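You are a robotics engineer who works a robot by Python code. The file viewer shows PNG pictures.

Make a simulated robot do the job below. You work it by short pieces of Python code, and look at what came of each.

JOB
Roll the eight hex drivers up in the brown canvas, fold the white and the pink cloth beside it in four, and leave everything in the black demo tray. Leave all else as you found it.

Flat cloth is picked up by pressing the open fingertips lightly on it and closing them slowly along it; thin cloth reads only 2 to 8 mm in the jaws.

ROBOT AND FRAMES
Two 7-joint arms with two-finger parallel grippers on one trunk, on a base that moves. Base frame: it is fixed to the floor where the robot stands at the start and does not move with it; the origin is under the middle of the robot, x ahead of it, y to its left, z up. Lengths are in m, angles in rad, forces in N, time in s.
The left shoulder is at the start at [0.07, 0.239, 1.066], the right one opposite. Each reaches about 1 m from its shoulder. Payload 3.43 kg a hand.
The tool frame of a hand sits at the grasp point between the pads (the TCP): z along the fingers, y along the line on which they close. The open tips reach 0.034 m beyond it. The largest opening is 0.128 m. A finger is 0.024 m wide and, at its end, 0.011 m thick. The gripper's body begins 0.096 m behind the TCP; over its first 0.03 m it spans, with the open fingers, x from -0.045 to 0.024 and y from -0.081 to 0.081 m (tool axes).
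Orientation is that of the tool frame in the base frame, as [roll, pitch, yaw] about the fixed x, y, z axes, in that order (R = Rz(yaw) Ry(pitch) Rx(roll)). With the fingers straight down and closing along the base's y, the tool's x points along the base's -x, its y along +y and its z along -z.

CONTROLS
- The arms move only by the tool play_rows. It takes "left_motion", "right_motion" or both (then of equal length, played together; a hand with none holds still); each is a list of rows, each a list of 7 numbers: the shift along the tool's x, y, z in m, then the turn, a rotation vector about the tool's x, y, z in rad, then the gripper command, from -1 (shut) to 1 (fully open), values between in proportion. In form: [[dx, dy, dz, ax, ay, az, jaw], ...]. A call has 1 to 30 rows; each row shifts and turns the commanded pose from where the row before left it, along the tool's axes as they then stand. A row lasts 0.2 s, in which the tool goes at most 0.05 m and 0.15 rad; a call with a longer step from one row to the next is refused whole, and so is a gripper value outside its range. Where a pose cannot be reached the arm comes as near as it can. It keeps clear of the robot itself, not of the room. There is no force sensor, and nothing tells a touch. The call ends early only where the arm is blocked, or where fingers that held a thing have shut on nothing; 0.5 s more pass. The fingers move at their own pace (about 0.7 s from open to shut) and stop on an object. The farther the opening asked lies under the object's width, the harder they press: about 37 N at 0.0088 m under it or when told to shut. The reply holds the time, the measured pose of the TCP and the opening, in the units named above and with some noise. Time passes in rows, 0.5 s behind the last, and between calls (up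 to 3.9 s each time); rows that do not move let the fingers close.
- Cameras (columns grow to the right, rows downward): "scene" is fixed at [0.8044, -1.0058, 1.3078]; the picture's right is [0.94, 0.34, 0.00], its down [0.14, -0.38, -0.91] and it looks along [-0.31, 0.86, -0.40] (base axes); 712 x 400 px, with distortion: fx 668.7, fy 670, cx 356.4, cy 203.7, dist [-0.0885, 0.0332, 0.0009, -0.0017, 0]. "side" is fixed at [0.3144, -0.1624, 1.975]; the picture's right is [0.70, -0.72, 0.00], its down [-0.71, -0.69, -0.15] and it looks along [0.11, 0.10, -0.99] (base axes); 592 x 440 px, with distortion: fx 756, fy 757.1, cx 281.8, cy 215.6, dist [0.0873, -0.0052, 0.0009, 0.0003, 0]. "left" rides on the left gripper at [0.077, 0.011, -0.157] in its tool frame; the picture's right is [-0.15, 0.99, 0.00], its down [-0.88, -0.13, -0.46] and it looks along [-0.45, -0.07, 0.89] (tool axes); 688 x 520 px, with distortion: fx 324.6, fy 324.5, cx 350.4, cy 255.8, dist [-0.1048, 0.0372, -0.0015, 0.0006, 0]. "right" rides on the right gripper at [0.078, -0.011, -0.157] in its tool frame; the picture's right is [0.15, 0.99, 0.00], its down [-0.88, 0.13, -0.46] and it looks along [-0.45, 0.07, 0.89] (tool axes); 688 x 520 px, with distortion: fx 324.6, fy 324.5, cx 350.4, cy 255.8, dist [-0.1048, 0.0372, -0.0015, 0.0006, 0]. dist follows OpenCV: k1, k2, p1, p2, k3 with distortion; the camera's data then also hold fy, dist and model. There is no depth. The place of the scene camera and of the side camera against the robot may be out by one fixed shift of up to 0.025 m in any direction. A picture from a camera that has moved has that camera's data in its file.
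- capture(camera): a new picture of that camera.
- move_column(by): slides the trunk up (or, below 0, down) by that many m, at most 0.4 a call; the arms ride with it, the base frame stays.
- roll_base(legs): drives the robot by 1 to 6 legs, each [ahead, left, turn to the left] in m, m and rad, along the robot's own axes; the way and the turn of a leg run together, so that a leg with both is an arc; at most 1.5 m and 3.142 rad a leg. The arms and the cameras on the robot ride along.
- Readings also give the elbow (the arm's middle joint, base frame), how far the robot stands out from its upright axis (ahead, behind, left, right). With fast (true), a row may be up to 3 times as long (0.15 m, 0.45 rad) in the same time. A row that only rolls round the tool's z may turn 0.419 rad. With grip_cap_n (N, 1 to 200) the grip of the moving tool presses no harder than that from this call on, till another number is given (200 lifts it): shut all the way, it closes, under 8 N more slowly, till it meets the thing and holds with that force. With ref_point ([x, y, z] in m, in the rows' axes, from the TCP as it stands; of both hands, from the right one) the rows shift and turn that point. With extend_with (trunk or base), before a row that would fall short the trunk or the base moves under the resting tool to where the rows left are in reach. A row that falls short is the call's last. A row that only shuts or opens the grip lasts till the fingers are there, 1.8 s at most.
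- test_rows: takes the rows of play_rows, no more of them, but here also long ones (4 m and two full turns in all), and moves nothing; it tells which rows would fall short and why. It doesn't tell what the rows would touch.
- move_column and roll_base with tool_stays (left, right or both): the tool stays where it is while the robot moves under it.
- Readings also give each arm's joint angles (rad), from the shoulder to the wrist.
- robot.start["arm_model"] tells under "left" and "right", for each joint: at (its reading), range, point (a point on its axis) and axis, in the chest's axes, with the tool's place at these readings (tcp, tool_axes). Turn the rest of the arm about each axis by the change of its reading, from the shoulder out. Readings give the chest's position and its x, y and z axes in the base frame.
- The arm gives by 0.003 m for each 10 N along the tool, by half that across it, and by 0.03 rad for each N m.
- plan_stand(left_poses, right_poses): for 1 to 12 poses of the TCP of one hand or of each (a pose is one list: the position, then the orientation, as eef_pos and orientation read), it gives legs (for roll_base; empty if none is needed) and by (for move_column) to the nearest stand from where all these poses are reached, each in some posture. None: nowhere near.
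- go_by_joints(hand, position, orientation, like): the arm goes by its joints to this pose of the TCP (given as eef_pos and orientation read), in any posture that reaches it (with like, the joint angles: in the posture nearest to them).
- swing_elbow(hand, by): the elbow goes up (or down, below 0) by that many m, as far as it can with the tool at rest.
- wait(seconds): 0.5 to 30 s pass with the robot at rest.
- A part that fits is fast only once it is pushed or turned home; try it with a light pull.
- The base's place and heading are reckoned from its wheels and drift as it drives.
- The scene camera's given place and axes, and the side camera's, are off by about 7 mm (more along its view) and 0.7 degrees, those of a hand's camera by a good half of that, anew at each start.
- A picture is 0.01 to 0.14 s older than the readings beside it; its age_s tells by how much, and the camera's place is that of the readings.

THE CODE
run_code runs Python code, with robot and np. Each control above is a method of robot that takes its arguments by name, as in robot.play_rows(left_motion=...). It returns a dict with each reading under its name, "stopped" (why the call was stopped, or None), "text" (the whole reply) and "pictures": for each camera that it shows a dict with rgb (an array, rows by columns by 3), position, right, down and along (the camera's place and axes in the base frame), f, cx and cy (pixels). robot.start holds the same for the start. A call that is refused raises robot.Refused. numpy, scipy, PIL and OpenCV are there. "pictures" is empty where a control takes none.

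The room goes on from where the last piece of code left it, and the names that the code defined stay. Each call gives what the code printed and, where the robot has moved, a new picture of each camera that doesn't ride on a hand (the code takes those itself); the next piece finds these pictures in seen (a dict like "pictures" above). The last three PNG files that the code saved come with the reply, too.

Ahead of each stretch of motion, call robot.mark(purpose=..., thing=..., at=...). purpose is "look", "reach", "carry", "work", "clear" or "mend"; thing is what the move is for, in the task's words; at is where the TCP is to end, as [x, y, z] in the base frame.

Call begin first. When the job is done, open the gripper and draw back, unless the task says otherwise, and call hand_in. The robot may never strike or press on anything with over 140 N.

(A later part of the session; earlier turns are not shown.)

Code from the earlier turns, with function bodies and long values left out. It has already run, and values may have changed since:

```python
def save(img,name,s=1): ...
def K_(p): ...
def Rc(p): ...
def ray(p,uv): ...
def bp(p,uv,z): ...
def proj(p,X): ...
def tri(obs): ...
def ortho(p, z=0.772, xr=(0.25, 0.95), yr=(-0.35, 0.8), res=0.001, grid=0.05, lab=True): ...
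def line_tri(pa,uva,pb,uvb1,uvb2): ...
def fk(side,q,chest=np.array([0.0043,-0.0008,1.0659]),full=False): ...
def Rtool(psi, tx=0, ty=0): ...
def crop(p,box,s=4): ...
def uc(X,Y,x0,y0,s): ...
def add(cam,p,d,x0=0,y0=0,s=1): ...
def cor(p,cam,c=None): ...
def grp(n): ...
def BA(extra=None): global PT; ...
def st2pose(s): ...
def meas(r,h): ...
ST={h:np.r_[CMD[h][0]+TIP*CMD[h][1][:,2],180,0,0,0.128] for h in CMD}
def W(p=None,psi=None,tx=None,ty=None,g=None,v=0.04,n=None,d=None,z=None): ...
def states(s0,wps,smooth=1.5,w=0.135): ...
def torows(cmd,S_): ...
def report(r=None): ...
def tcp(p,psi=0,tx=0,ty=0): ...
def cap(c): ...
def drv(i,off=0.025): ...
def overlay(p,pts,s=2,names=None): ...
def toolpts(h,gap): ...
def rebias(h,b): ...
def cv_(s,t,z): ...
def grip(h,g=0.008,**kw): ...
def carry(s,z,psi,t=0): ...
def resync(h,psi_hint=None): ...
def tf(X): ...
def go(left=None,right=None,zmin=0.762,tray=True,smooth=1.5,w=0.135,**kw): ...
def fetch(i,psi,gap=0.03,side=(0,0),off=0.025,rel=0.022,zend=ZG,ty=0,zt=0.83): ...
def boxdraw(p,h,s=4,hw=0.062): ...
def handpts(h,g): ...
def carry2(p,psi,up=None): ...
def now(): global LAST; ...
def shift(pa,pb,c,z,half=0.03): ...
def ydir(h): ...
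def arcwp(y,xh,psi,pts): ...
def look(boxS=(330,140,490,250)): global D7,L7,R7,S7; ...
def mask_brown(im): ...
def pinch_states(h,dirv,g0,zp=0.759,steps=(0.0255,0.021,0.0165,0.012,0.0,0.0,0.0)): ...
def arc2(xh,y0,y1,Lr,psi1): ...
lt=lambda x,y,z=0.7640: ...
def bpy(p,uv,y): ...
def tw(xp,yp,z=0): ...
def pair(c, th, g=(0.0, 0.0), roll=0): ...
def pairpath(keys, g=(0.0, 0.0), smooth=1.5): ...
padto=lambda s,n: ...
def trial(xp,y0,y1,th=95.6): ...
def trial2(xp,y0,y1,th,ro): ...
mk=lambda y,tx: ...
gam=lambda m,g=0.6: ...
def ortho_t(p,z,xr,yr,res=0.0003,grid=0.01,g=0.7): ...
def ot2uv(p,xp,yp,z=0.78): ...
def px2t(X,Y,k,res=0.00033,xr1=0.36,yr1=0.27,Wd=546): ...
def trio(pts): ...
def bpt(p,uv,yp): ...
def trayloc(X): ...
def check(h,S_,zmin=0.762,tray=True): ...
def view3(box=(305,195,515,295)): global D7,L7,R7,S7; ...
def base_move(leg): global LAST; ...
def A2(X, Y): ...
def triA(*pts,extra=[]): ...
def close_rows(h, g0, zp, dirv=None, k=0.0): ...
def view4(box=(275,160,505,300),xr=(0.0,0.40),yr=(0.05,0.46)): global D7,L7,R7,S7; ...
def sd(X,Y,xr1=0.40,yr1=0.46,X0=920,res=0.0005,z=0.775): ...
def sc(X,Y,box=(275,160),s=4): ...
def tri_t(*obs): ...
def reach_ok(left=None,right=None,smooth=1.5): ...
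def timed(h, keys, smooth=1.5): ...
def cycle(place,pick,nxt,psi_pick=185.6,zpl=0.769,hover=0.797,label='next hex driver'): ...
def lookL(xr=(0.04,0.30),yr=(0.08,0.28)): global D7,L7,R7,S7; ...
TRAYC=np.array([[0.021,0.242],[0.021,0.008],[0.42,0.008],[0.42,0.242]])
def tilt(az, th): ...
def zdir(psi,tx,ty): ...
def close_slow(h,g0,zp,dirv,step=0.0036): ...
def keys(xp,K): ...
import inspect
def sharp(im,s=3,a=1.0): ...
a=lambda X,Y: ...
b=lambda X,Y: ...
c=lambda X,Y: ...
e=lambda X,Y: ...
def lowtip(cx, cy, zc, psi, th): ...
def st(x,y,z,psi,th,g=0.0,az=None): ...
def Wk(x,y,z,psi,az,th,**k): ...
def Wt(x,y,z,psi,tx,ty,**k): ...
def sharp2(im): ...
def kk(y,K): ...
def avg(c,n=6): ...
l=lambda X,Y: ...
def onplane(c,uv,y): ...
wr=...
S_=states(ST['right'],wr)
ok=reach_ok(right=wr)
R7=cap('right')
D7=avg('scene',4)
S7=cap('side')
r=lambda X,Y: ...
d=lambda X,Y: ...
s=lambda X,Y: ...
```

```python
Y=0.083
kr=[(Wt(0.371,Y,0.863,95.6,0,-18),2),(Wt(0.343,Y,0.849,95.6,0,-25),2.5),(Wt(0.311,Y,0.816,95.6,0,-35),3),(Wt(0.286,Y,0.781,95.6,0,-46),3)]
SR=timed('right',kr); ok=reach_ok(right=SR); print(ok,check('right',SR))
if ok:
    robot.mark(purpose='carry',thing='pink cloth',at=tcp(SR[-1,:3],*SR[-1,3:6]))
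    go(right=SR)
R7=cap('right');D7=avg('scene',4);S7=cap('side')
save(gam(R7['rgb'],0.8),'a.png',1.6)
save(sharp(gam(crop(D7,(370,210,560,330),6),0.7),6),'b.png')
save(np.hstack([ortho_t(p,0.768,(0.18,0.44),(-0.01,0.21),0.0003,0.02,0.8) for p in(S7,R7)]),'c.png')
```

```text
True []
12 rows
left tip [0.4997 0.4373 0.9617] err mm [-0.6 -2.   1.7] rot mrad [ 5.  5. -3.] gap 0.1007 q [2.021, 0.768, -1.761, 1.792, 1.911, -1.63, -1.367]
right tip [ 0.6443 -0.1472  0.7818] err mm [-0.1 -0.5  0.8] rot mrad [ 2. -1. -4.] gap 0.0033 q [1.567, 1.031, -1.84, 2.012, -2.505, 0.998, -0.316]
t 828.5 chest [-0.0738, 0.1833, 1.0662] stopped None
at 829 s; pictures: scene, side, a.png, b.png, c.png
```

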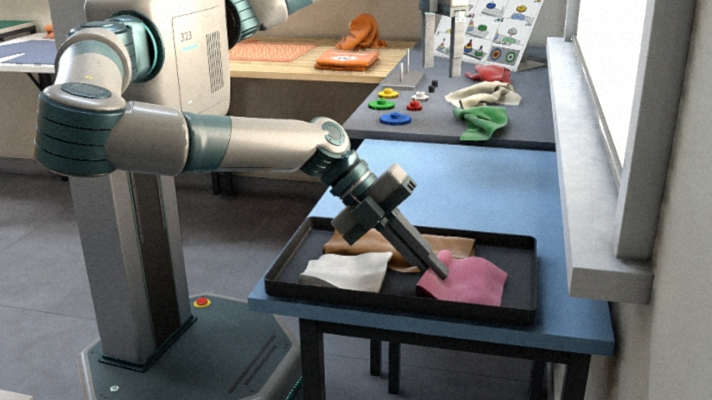

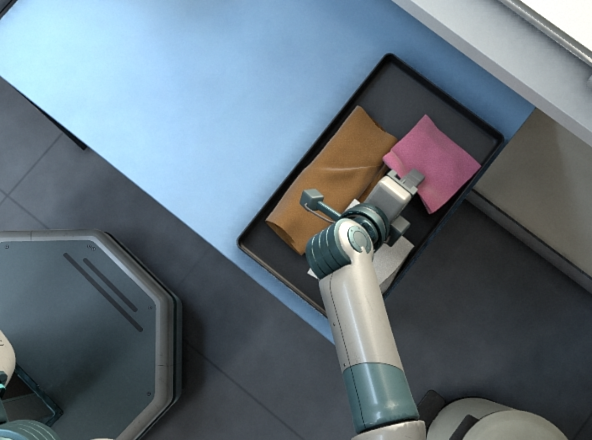

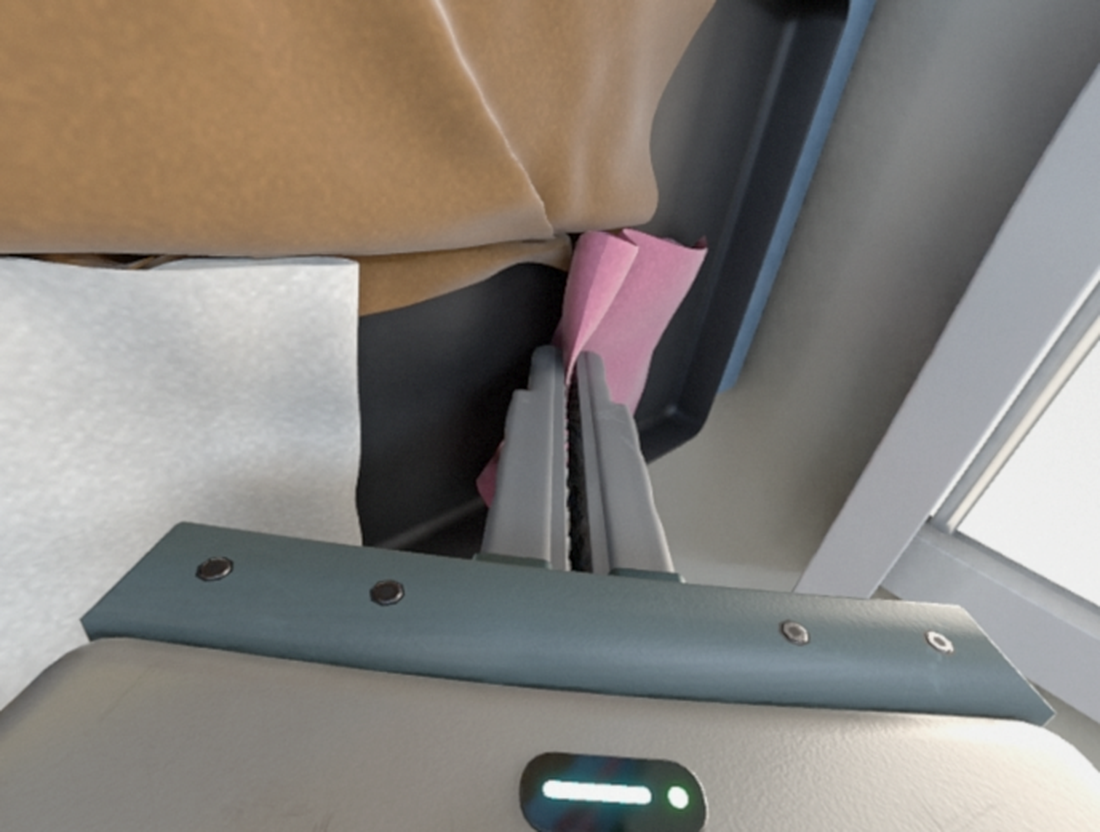

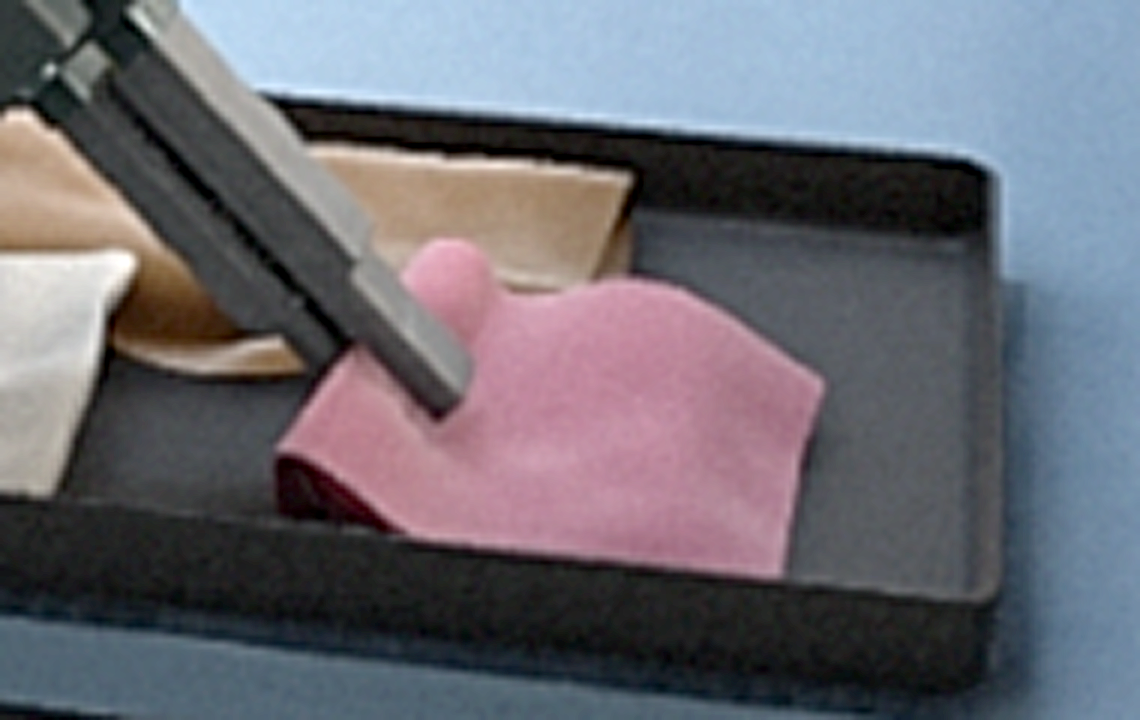

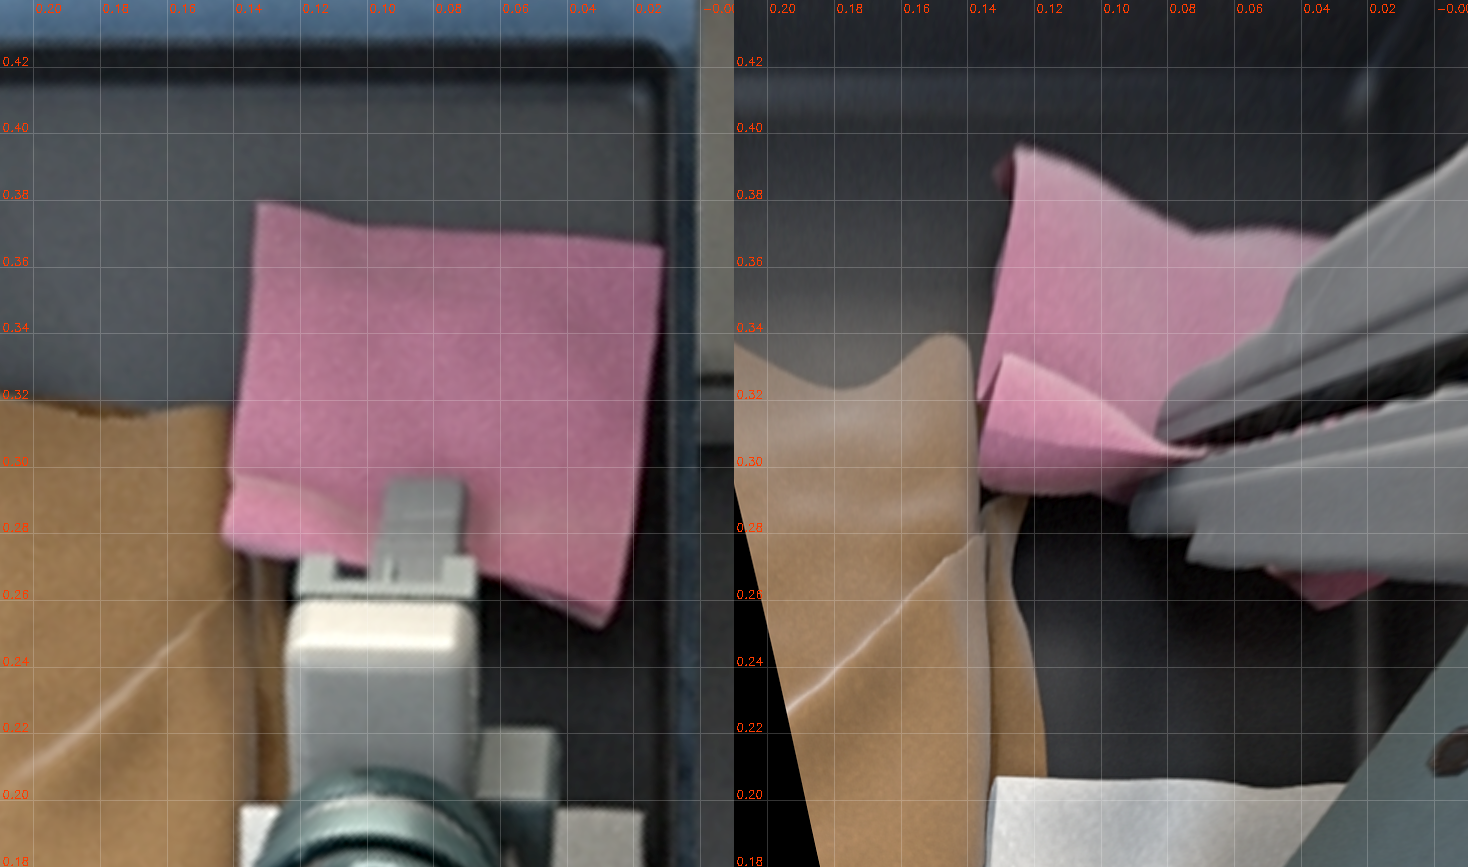

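```python
wr=[W(p=tw(0.283,Y,0.7825),g=0.018,n=2),W(n=0.5),Wt(0.243,Y,0.790,95.6,0,-44,g=0.02,n=3),Wt(0.24,0.095,0.86,95.6,0,-22,g=0.03,v=0.035)]
S_=states(ST['right'],wr); print(check('right',S_),reach_ok(right=wr))
robot.mark(purpose='clear',thing='pink cloth',at=tcp(S_[-1,:3],*S_[-1,3:6]))
go(right=wr)
R7=cap('right');D7=avg('scene',4);S7=cap('side')
save(gam(R7['rgb'],0.8),'a.png',1.6)
save(sharp(gam(crop(D7,(280,210,560,330),5),0.7),5),'b.png')
save(np.hstack([ortho_t(p,0.768,(0.18,0.44),(-0.01,0.21),0.0003,0.02,0.8) for p in(S7,R7)]),'c.png')
```

```text
[] True
10 rows
left tip [0.4998 0.4373 0.9616] err mm [-0.5 -2.   1.6] rot mrad [ 5.  5. -3.] gap 0.1007 q [2.021, 0.768, -1.763, 1.794, 1.909, -1.628, -1.365]
right tip [ 0.5971 -0.1398  0.8609] err mm [-0.2 -0.6  0.9] rot mrad [ 2. -0. -3.] gap 0.0284 q [1.831, 0.963, -1.801, 1.89, -1.754, 1.279, -0.695]
t 831.0 chest [-0.0737, 0.1835, 1.0669] stopped None
at 831 s; pictures: scene, side, a.png, b.png, c.png
```

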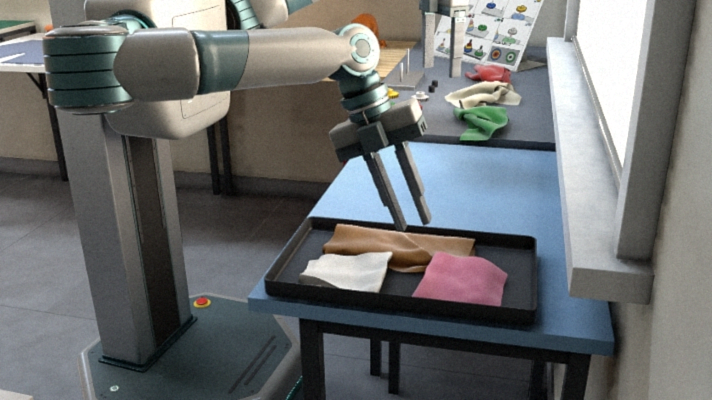

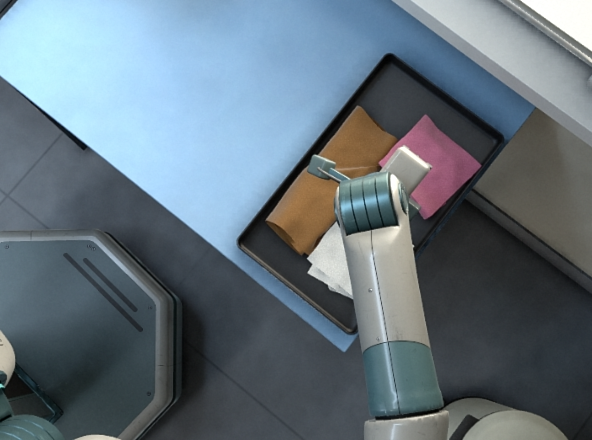

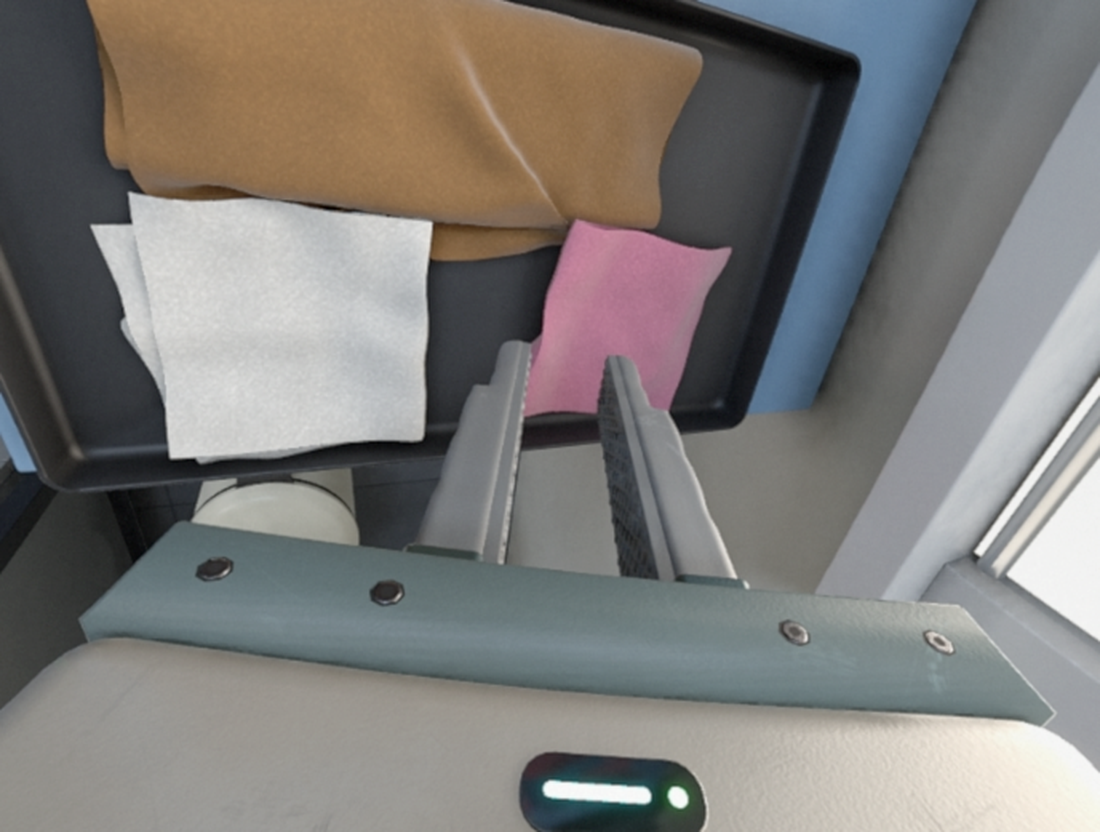

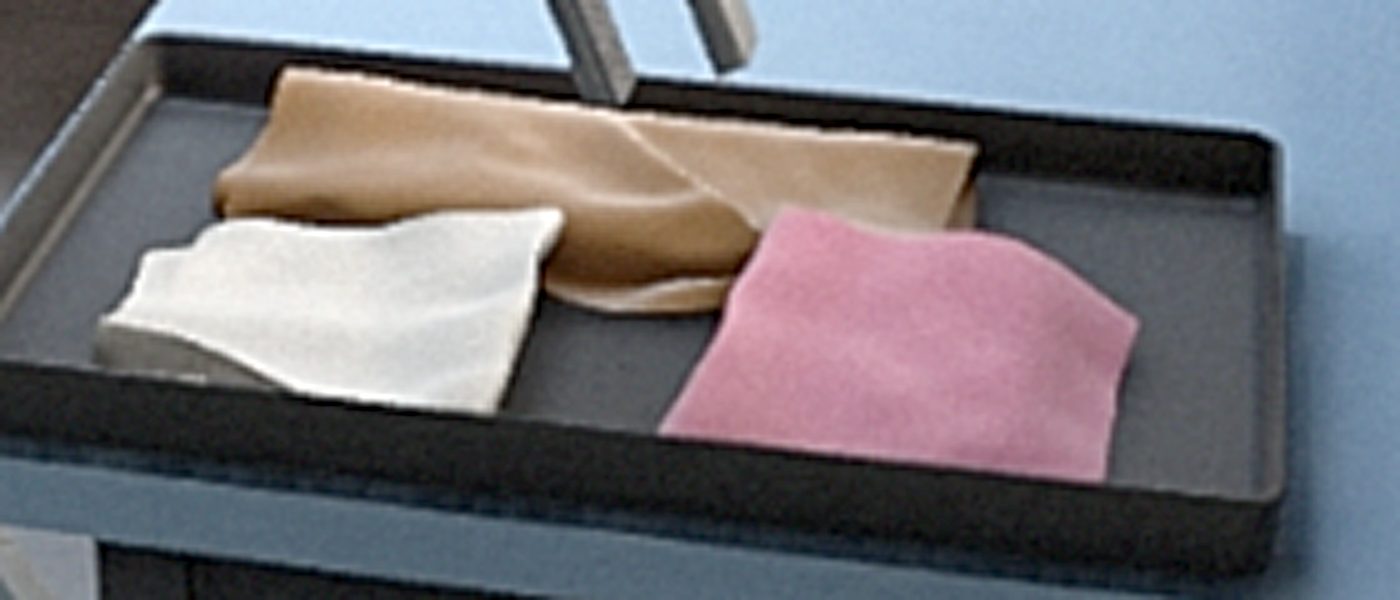

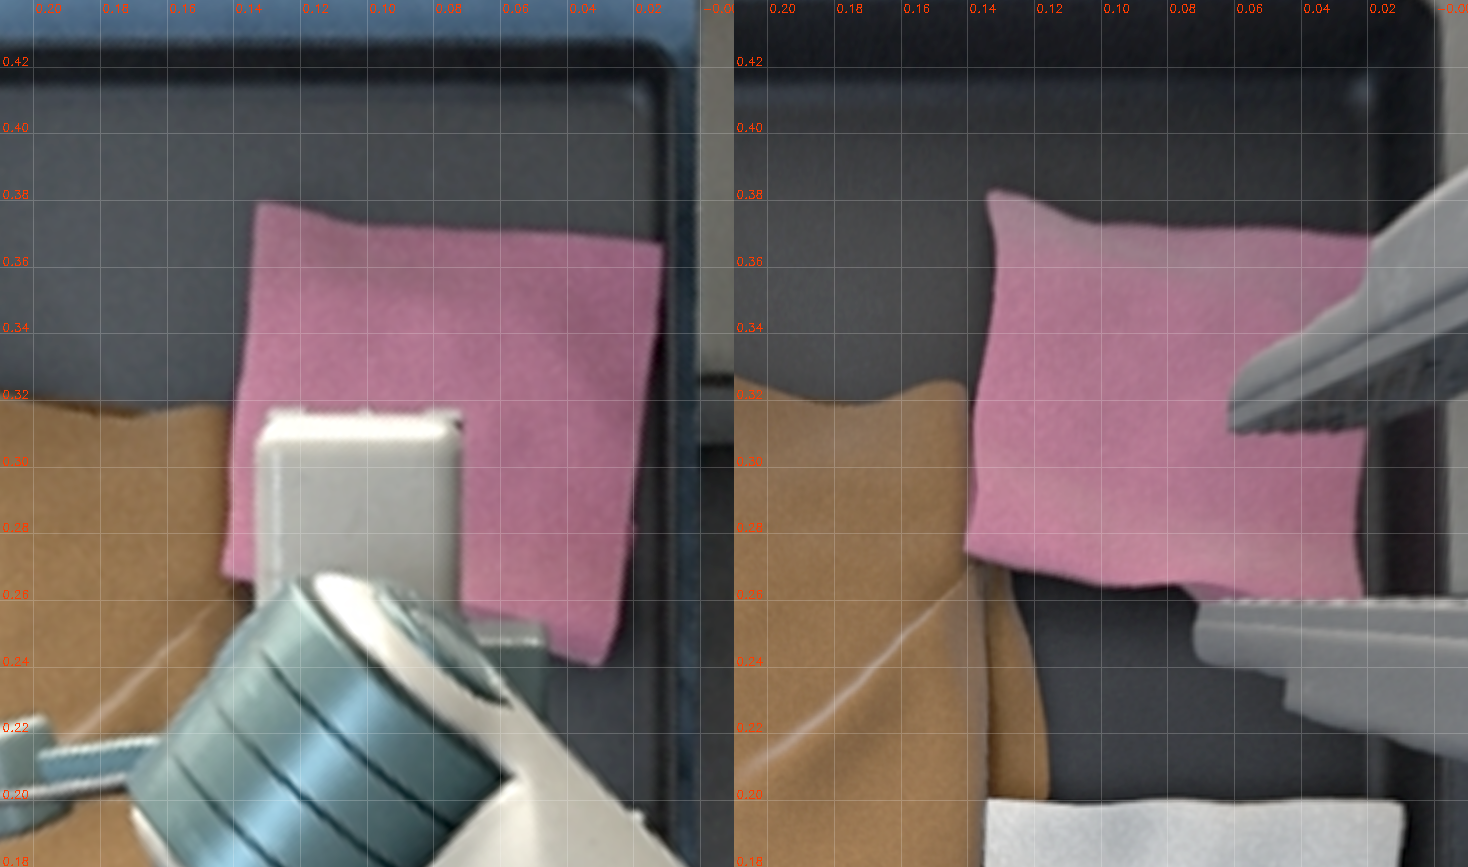

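```python
R7=avg('right');D7=avg('scene',8);S7=avg('side',4)
r=lambda X,Y:(R7,((X+.5)/1.6-.5,(Y+.5)/1.6-.5)); d=lambda X,Y:(D7,uc(X,Y,280,210,5))
print('white far-left',tri_t(r(432,222),d(560,210)))
print('white near-left top',tri_t(r(128,193),d(215,224)))
print('white near-left low',tri_t(r(90,224),d(143,252)))
print('white near-right',tri_t(r(169,459),d(102,320)))
print('pink near-left',tri_t(r(576,220),d(785,208)))
print('pink far-left',tri_t(r(732,248),d(1138,322)))
save(sharp(gam(crop(R7,(40,100,300,320),5),1.0),5),'a.png')
save(sharp(gam(crop(D7,(285,235,405,305),11),0.8),11),'b.png')
```

```text
white far-left (array([0.195 , 0.1372, 0.7884]), [(np.float64(-2.6), np.float64(0.4)), (np.float64(1.1), np.float64(-0.1))])
white near-left top (array([0.0773, 0.1382, 0.7691]), [(np.float64(-0.9), np.float64(0.1)), (np.float64(0.3), np.float64(0.1))])
white near-left low (array([0.0582, 0.1237, 0.7633]), [(np.float64(-4.0), np.float64(0.4)), (np.float64(1.2), np.float64(0.5))])
white near-right (array([0.0762, 0.0262, 0.7946]), [(np.float64(-1.9), np.float64(0.6)), (np.float64(0.8), np.float64(0.3))])
pink near-left (array([0.2643, 0.1446, 0.7926]), [(np.float64(0.6), np.float64(-0.1)), (np.float64(-0.3), np.float64(0.1))])
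pink far-left (array([0.3786, 0.1341, 0.7712]), [(np.float64(-1.0), np.float64(0.1)), (np.float64(0.5), np.float64(-0.4))])
at 831 s; pictures: a.png, b.png
```

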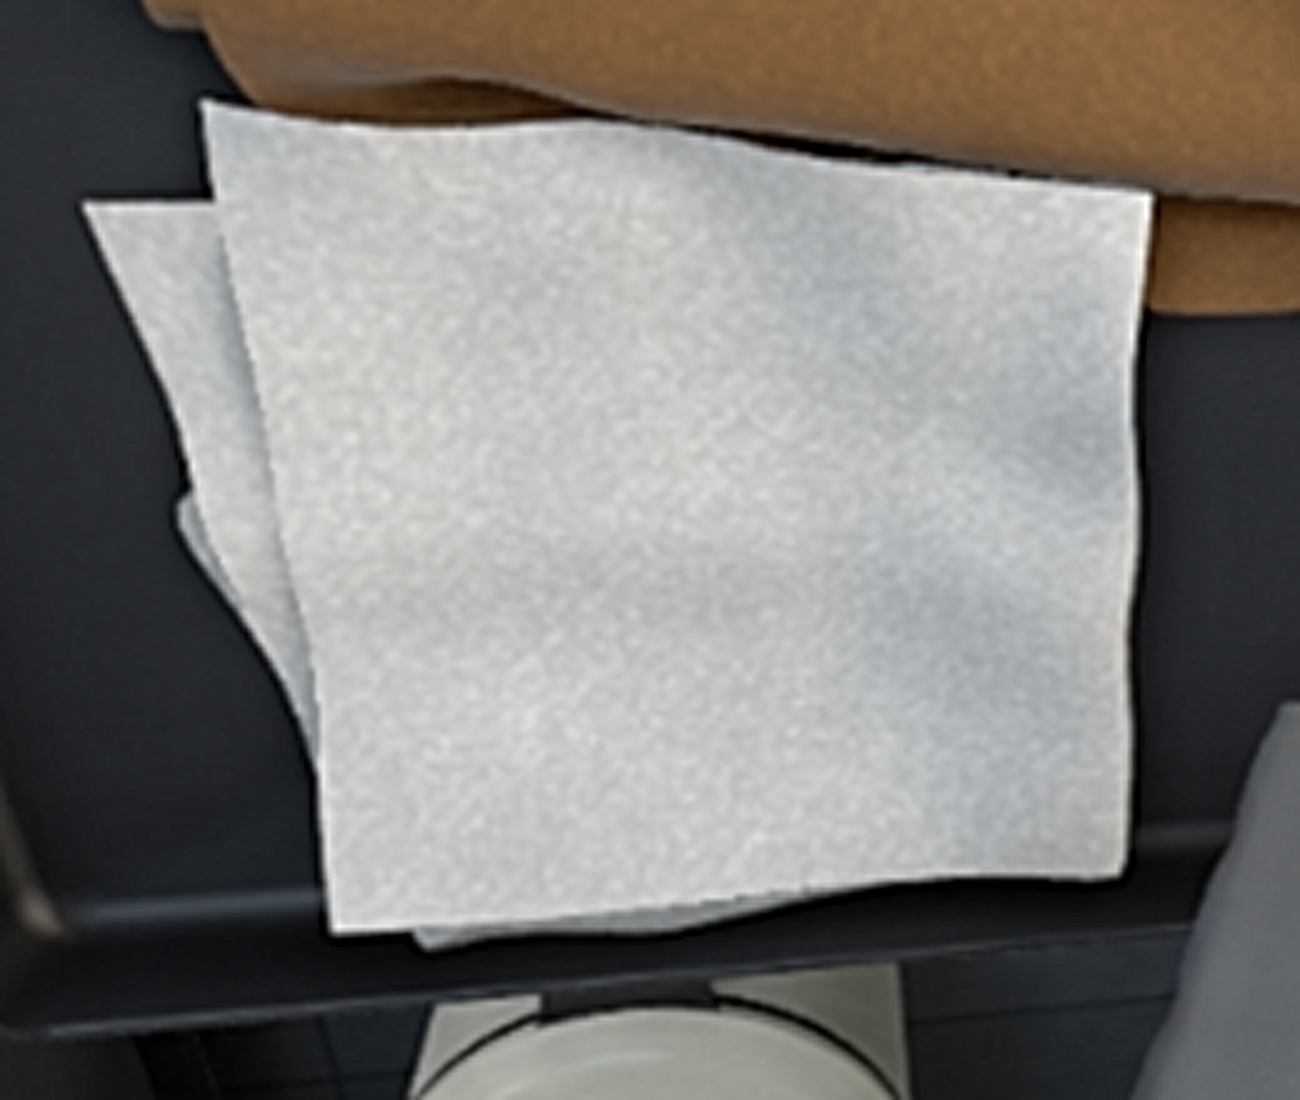

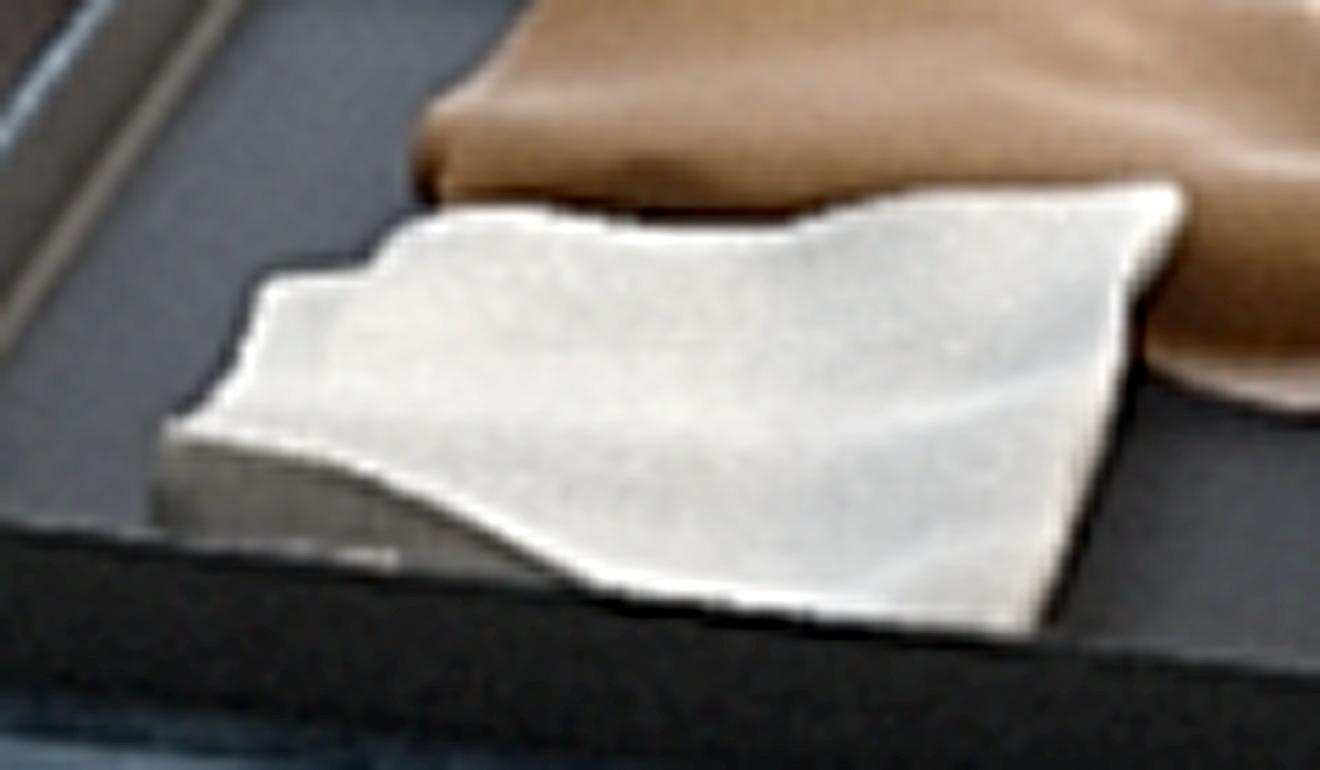

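```python
RW1=R7
tv=tilt(-35,42)
wr=[W(p=tw(0.06,0.105,0.835),psi=145,g=0.09,**tv)]
S_=states(ST['right'],wr); ok=reach_ok(right=wr); print(check('right',S_),ok)
p_,Rm=st2pose(S_[-1]); print('cam',tf(p_+Rm@[0.078,-0.011,-0.157]))
if ok:
    robot.mark(purpose='clear',thing='pink cloth',at=tcp(S_[-1,:3],*S_[-1,3:6]))
    go(right=wr)
R7=avg('right',10)
save(gam(R7['rgb'],1.0),'a.png',1.6)
```

```text
9 rows right hand would fall short: row 8, 9 (row 8: joint 4 at its end (1 is at the shoulder); short by 0.024 m and 0.122 rad; the last pose is in reach with the trunk moved by 0.15 m; with extend_with the robot looks for a place from which the rows are in reach)
[] False
cam [-0.0882  0.2175  0.9247]
at 831 s; pictures: scene, side, a.png
```

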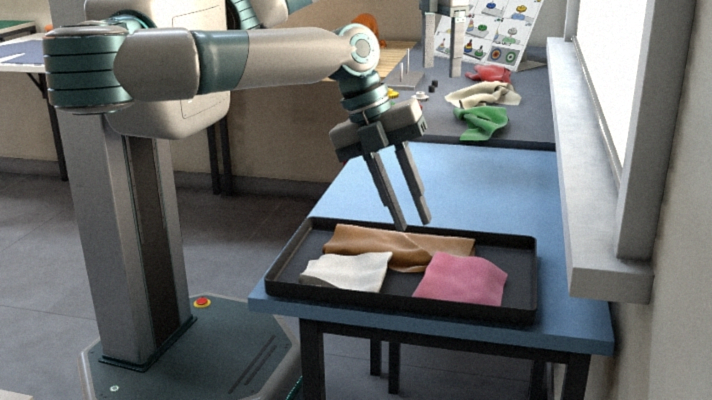

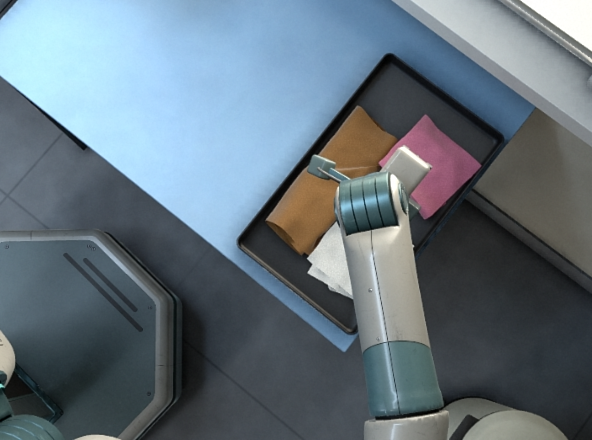

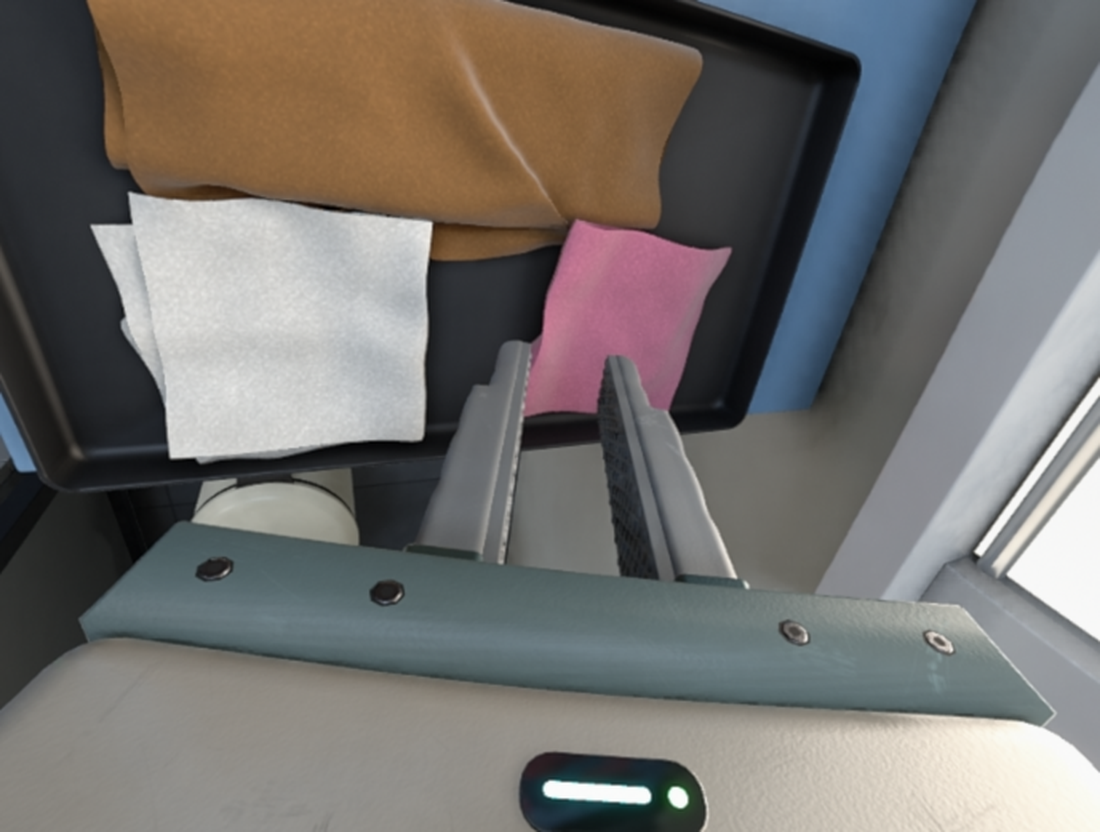

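```python
for az,th,x in((-45,45,0.08),(-55,45,0.075),(-55,38,0.07),(-45,30,0.07)):
    wr=[W(p=tw(x,0.085,0.83),psi=180+az,g=0.09,**tilt(az,th))]
    S_=states(ST['right'],wr); ok=reach_ok(right=wr) and not check('right',S_)
    p_,Rm=st2pose(S_[-1]); print(az,th,ok,'cam',tf(p_+Rm@[0.078,-0.011,-0.157]))
    if ok: break
if ok:
    robot.mark(purpose='look',thing='white cloth',at=tcp(S_[-1,:3],*S_[-1,3:6]))
    go(right=wr)
R7=avg('right',10)
save(gam(R7['rgb'],1.0),'a.png',1.6)
```

```text
-45 45 True cam [-0.0492  0.225   0.9099]
9 rows
left tip [0.4997 0.4375 0.9617] err mm [-0.6 -1.8  1.7] rot mrad [ 5.  5. -3.] gap 0.1007 q [2.023, 0.768, -1.761, 1.791, 1.911, -1.632, -1.367]
right tip [ 0.4387 -0.1656  0.8306] err mm [-0.4 -0.9  0.7] rot mrad [ 5. -0. -1.] gap 0.0904 q [1.885, 0.82, -2.122, 2.517, -2.189, 1.836, -0.658]
t 833.5 chest [-0.074, 0.1836, 1.0651] stopped None
at 833 s; pictures: scene, side, a.png
```

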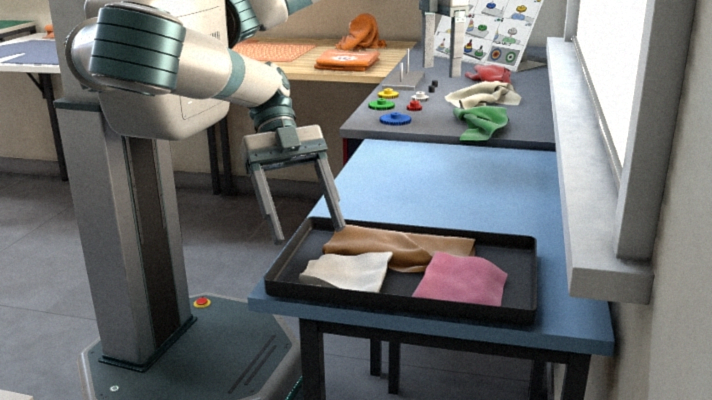

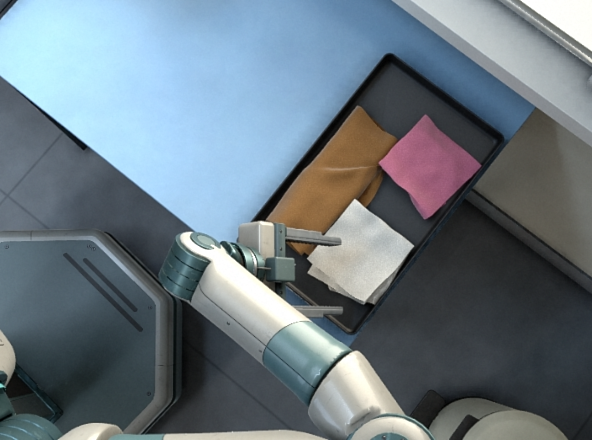

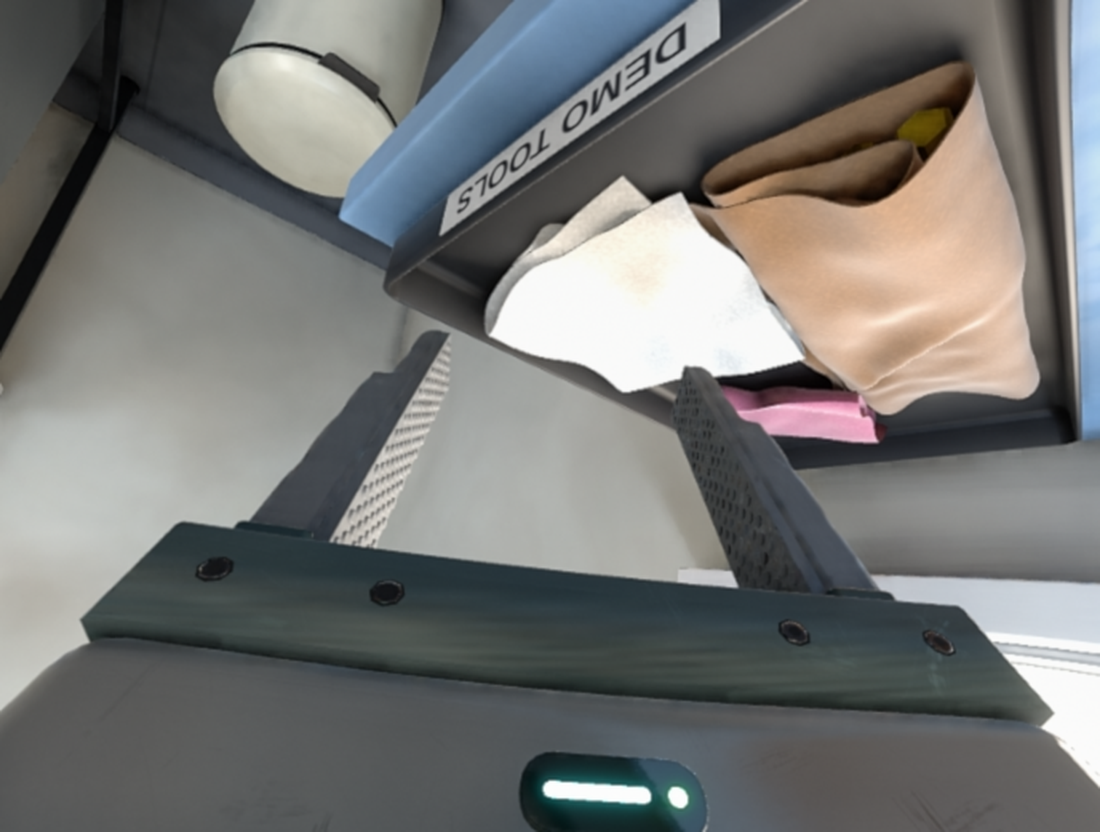

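```python
RW2=R7
im=crop(R7,(290,95,480,225),8)[::-1,::-1].copy()
save(sharp(gam(im,1.6),8,1.2),'a.png')
save(sharp(gam(crop(R7,(420,25,660,290),4)[::-1,::-1].copy(),0.8),5),'b.png')
```

```text
at 833 s; pictures: a.png, b.png
```

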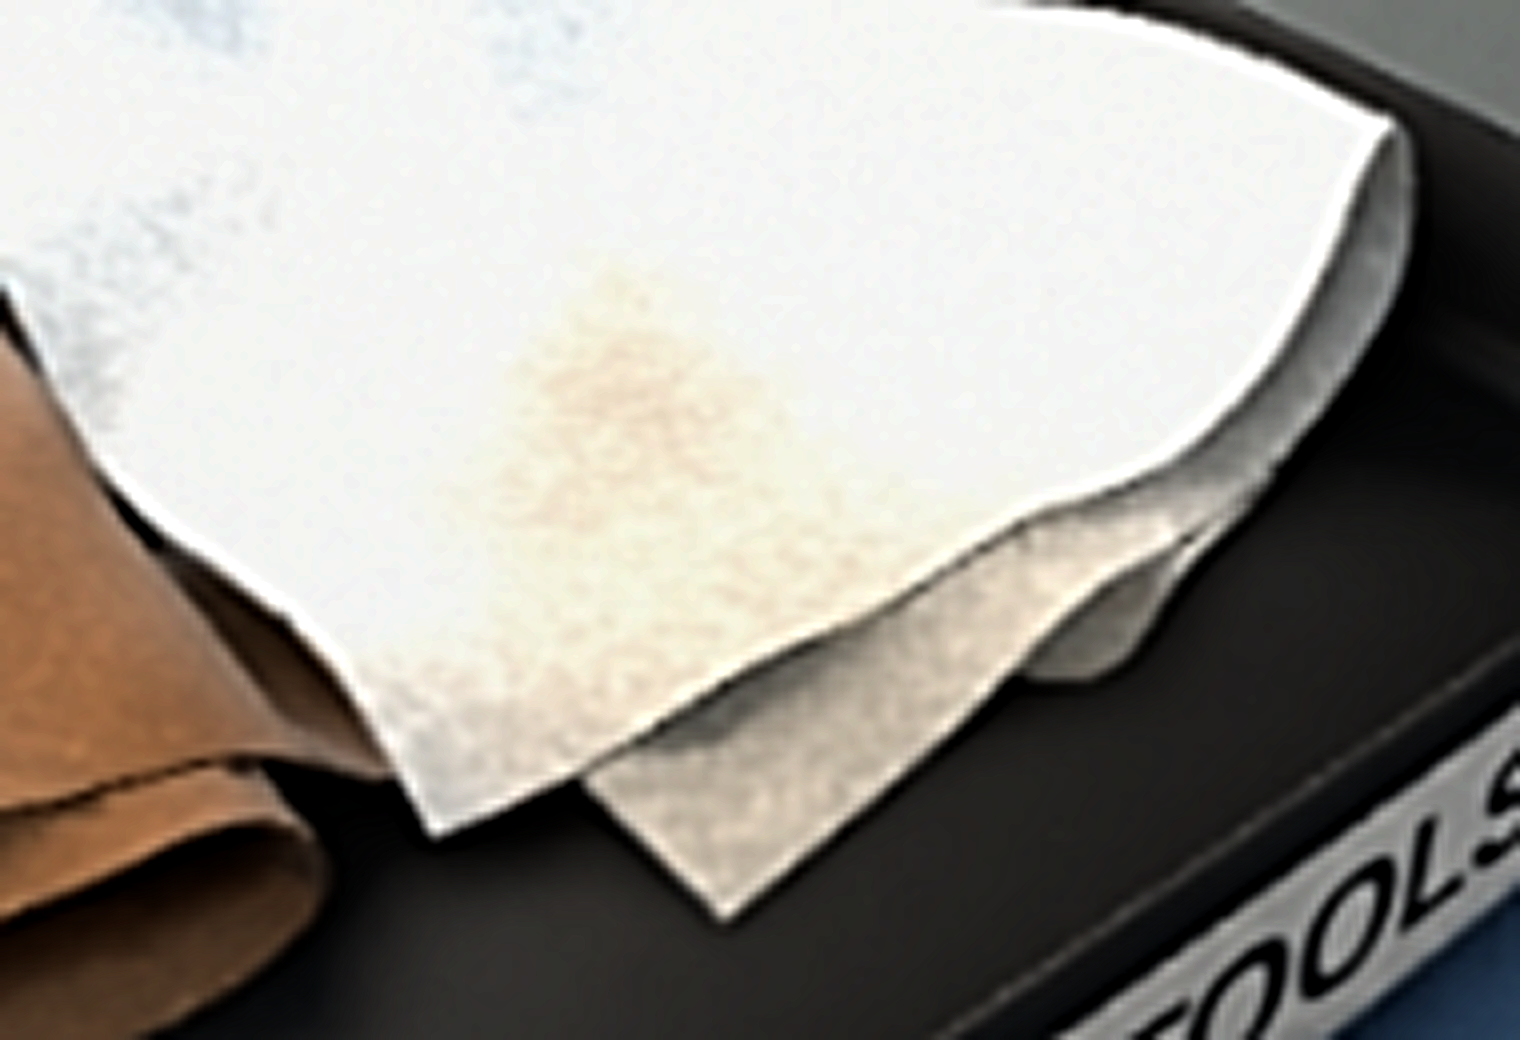

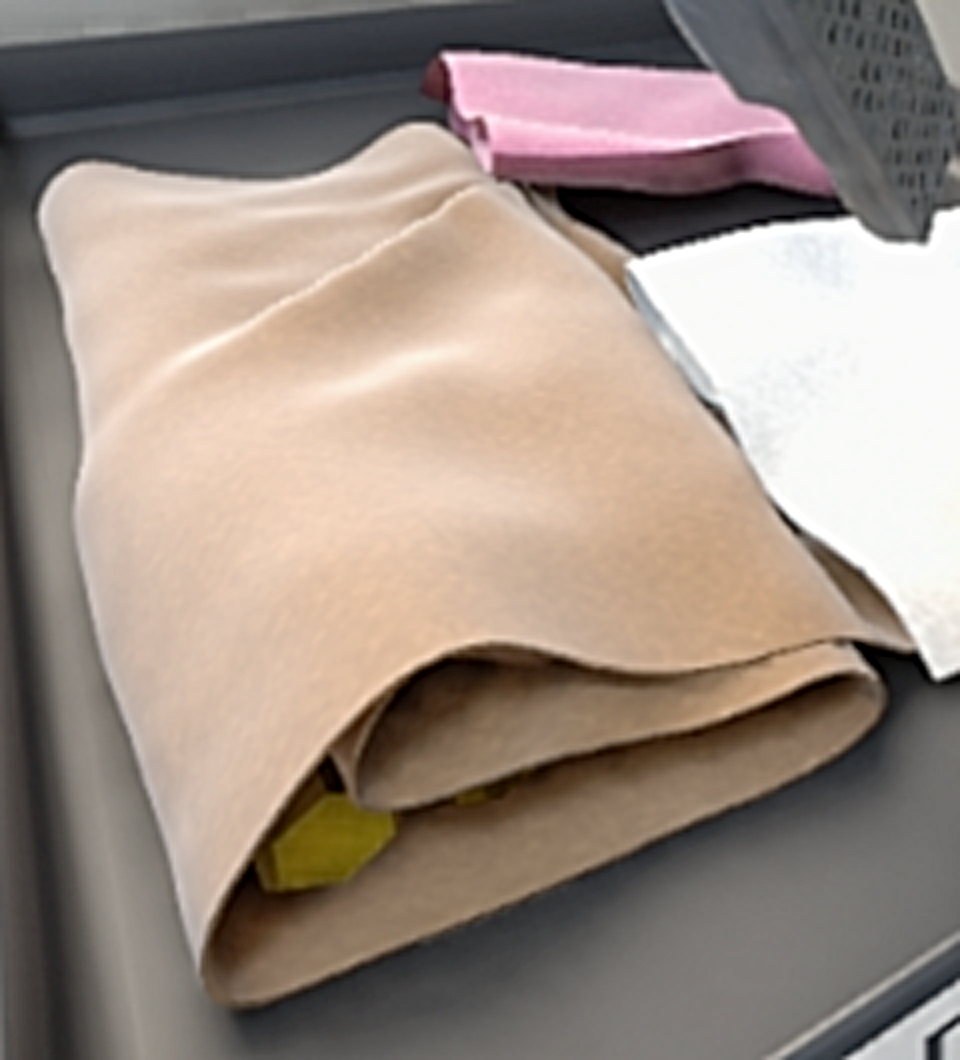

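```python
w2=lambda X,Y:(RW2,uc(1519-X,1039-Y,290,95,8)); w1=lambda X,Y:(RW1,uc(X,Y,40,100,5))
print('T1 corner',tri_t(w2(435,838),w1(202,100)))
print('B1 corner',tri_t(w2(725,922),w1(82,202)))
print('grey tip',tri_t(w2(1105,680),w1(178,508)),tri_t(w2(1125,660),w1(178,520)))
print('top loop',tri_t(w2(1395,122),w1(332,935)))
for z in(0.764,0.768):
    print(z,[tf(bp(*w2(*q),z)).round(3) for q in((1025,680),(1100,682),(1130,655),(1170,590),(1230,520),(1280,470))])
save(np.hstack([ortho_t(RW2,0.766,(0.03,0.21),(0.0,0.16),0.0002,0.01,1.8),ortho_t(RW1,0.766,(0.03,0.21),(0.0,0.16),0.0002,0.01,1.8)]),'a.png')
```

```text
T1 corner (array([0.0773, 0.1379, 0.7675]), [(np.float64(1.1), np.float64(-0.5)), (np.float64(-0.3), np.float64(1.1))])
B1 corner (array([0.0604, 0.1236, 0.764 ]), [(np.float64(0.8), np.float64(-0.4)), (np.float64(-0.2), np.float64(0.7))])
grey tip (array([0.062 , 0.0813, 0.7642]), [(np.float64(0.7), np.float64(-0.3)), (np.float64(-0.3), np.float64(0.6))]) (array([0.0619, 0.0796, 0.7654]), [(np.float64(1.1), np.float64(-0.6)), (np.float64(-0.5), np.float64(1.1))])
top loop (array([0.0781, 0.027 , 0.795 ]), [(np.float64(-0.1), np.float64(0.0)), (np.float64(0.0), np.float64(-0.1))])
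0.764 [array([0.066, 0.086, 0.764]), array([0.062, 0.081, 0.764]), array([0.063, 0.076, 0.764]), array([0.067, 0.067, 0.764]), array([0.071, 0.054, 0.764]), array([0.073, 0.044, 0.764])]
0.768 [array([0.063, 0.09 , 0.768]), array([0.059, 0.085, 0.768]), array([0.06 , 0.08 , 0.768]), array([0.064, 0.071, 0.768]), array([0.067, 0.059, 0.768]), array([0.07 , 0.049, 0.768])]
at 833 s; pictures: a.png
```

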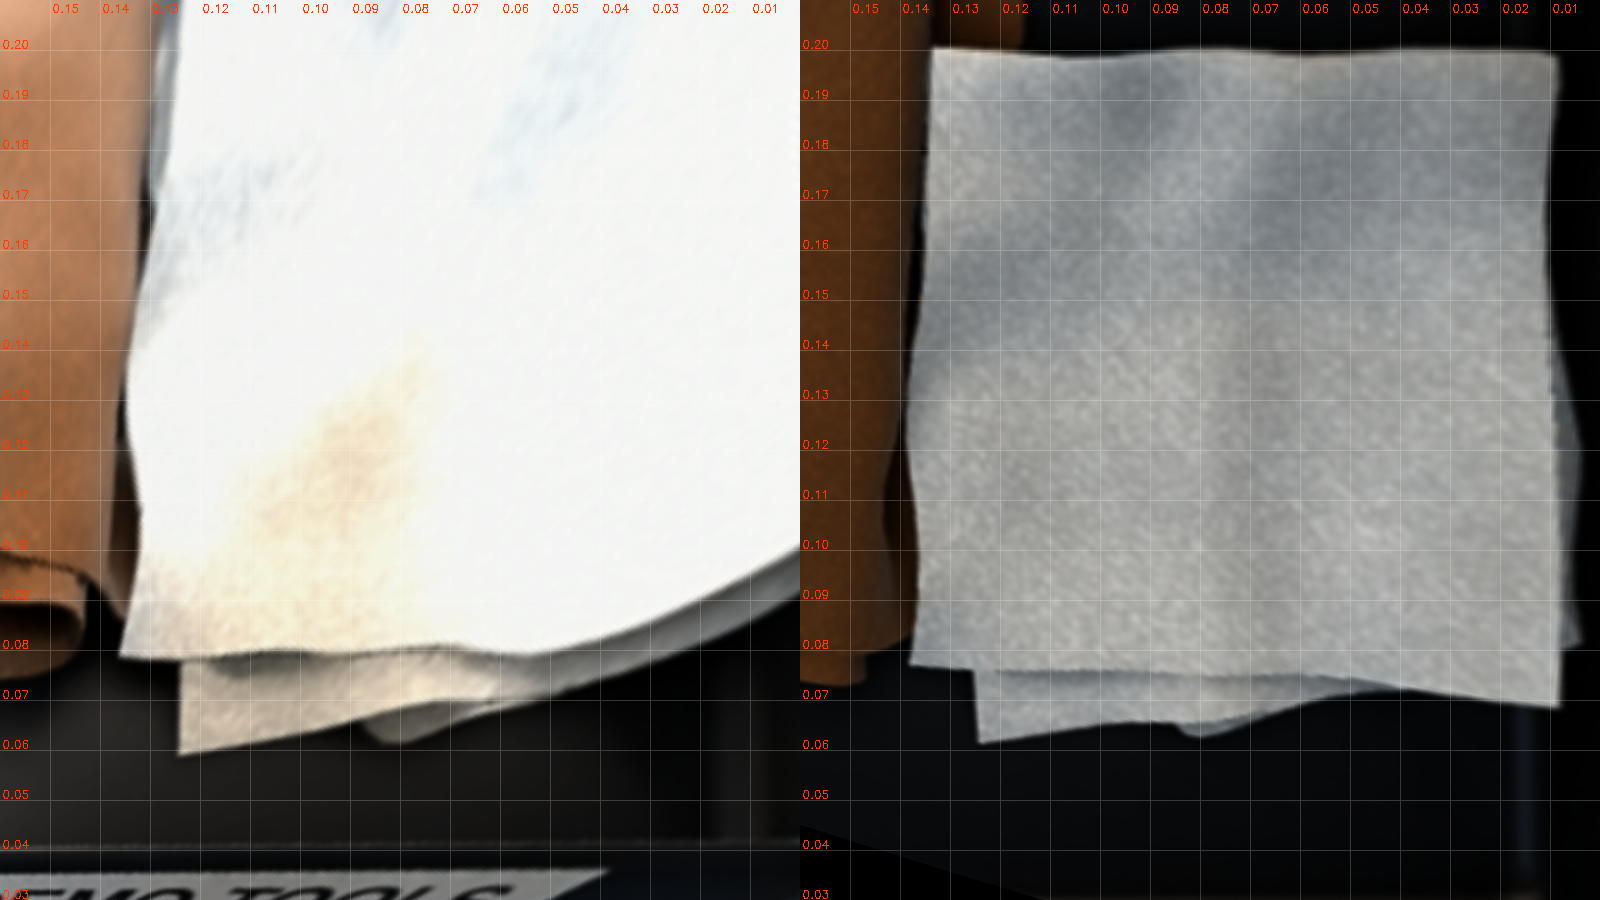

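```python
save(sharp(gam(crop(RW2,(445,225,575,295),11)[::-1,::-1].copy(),0.8),11,1.0),'a.png')
S7=avg('side',8); D7=avg('scene',8)
save(sharp(gam(crop(S7,(365,100,500,230),8),0.9),8),'b.png')
save(sharp(gam(crop(D7,(405,240,520,315),11),0.8),11),'c.png')
```

```text
at 833 s; pictures: a.png, b.png, c.png
```

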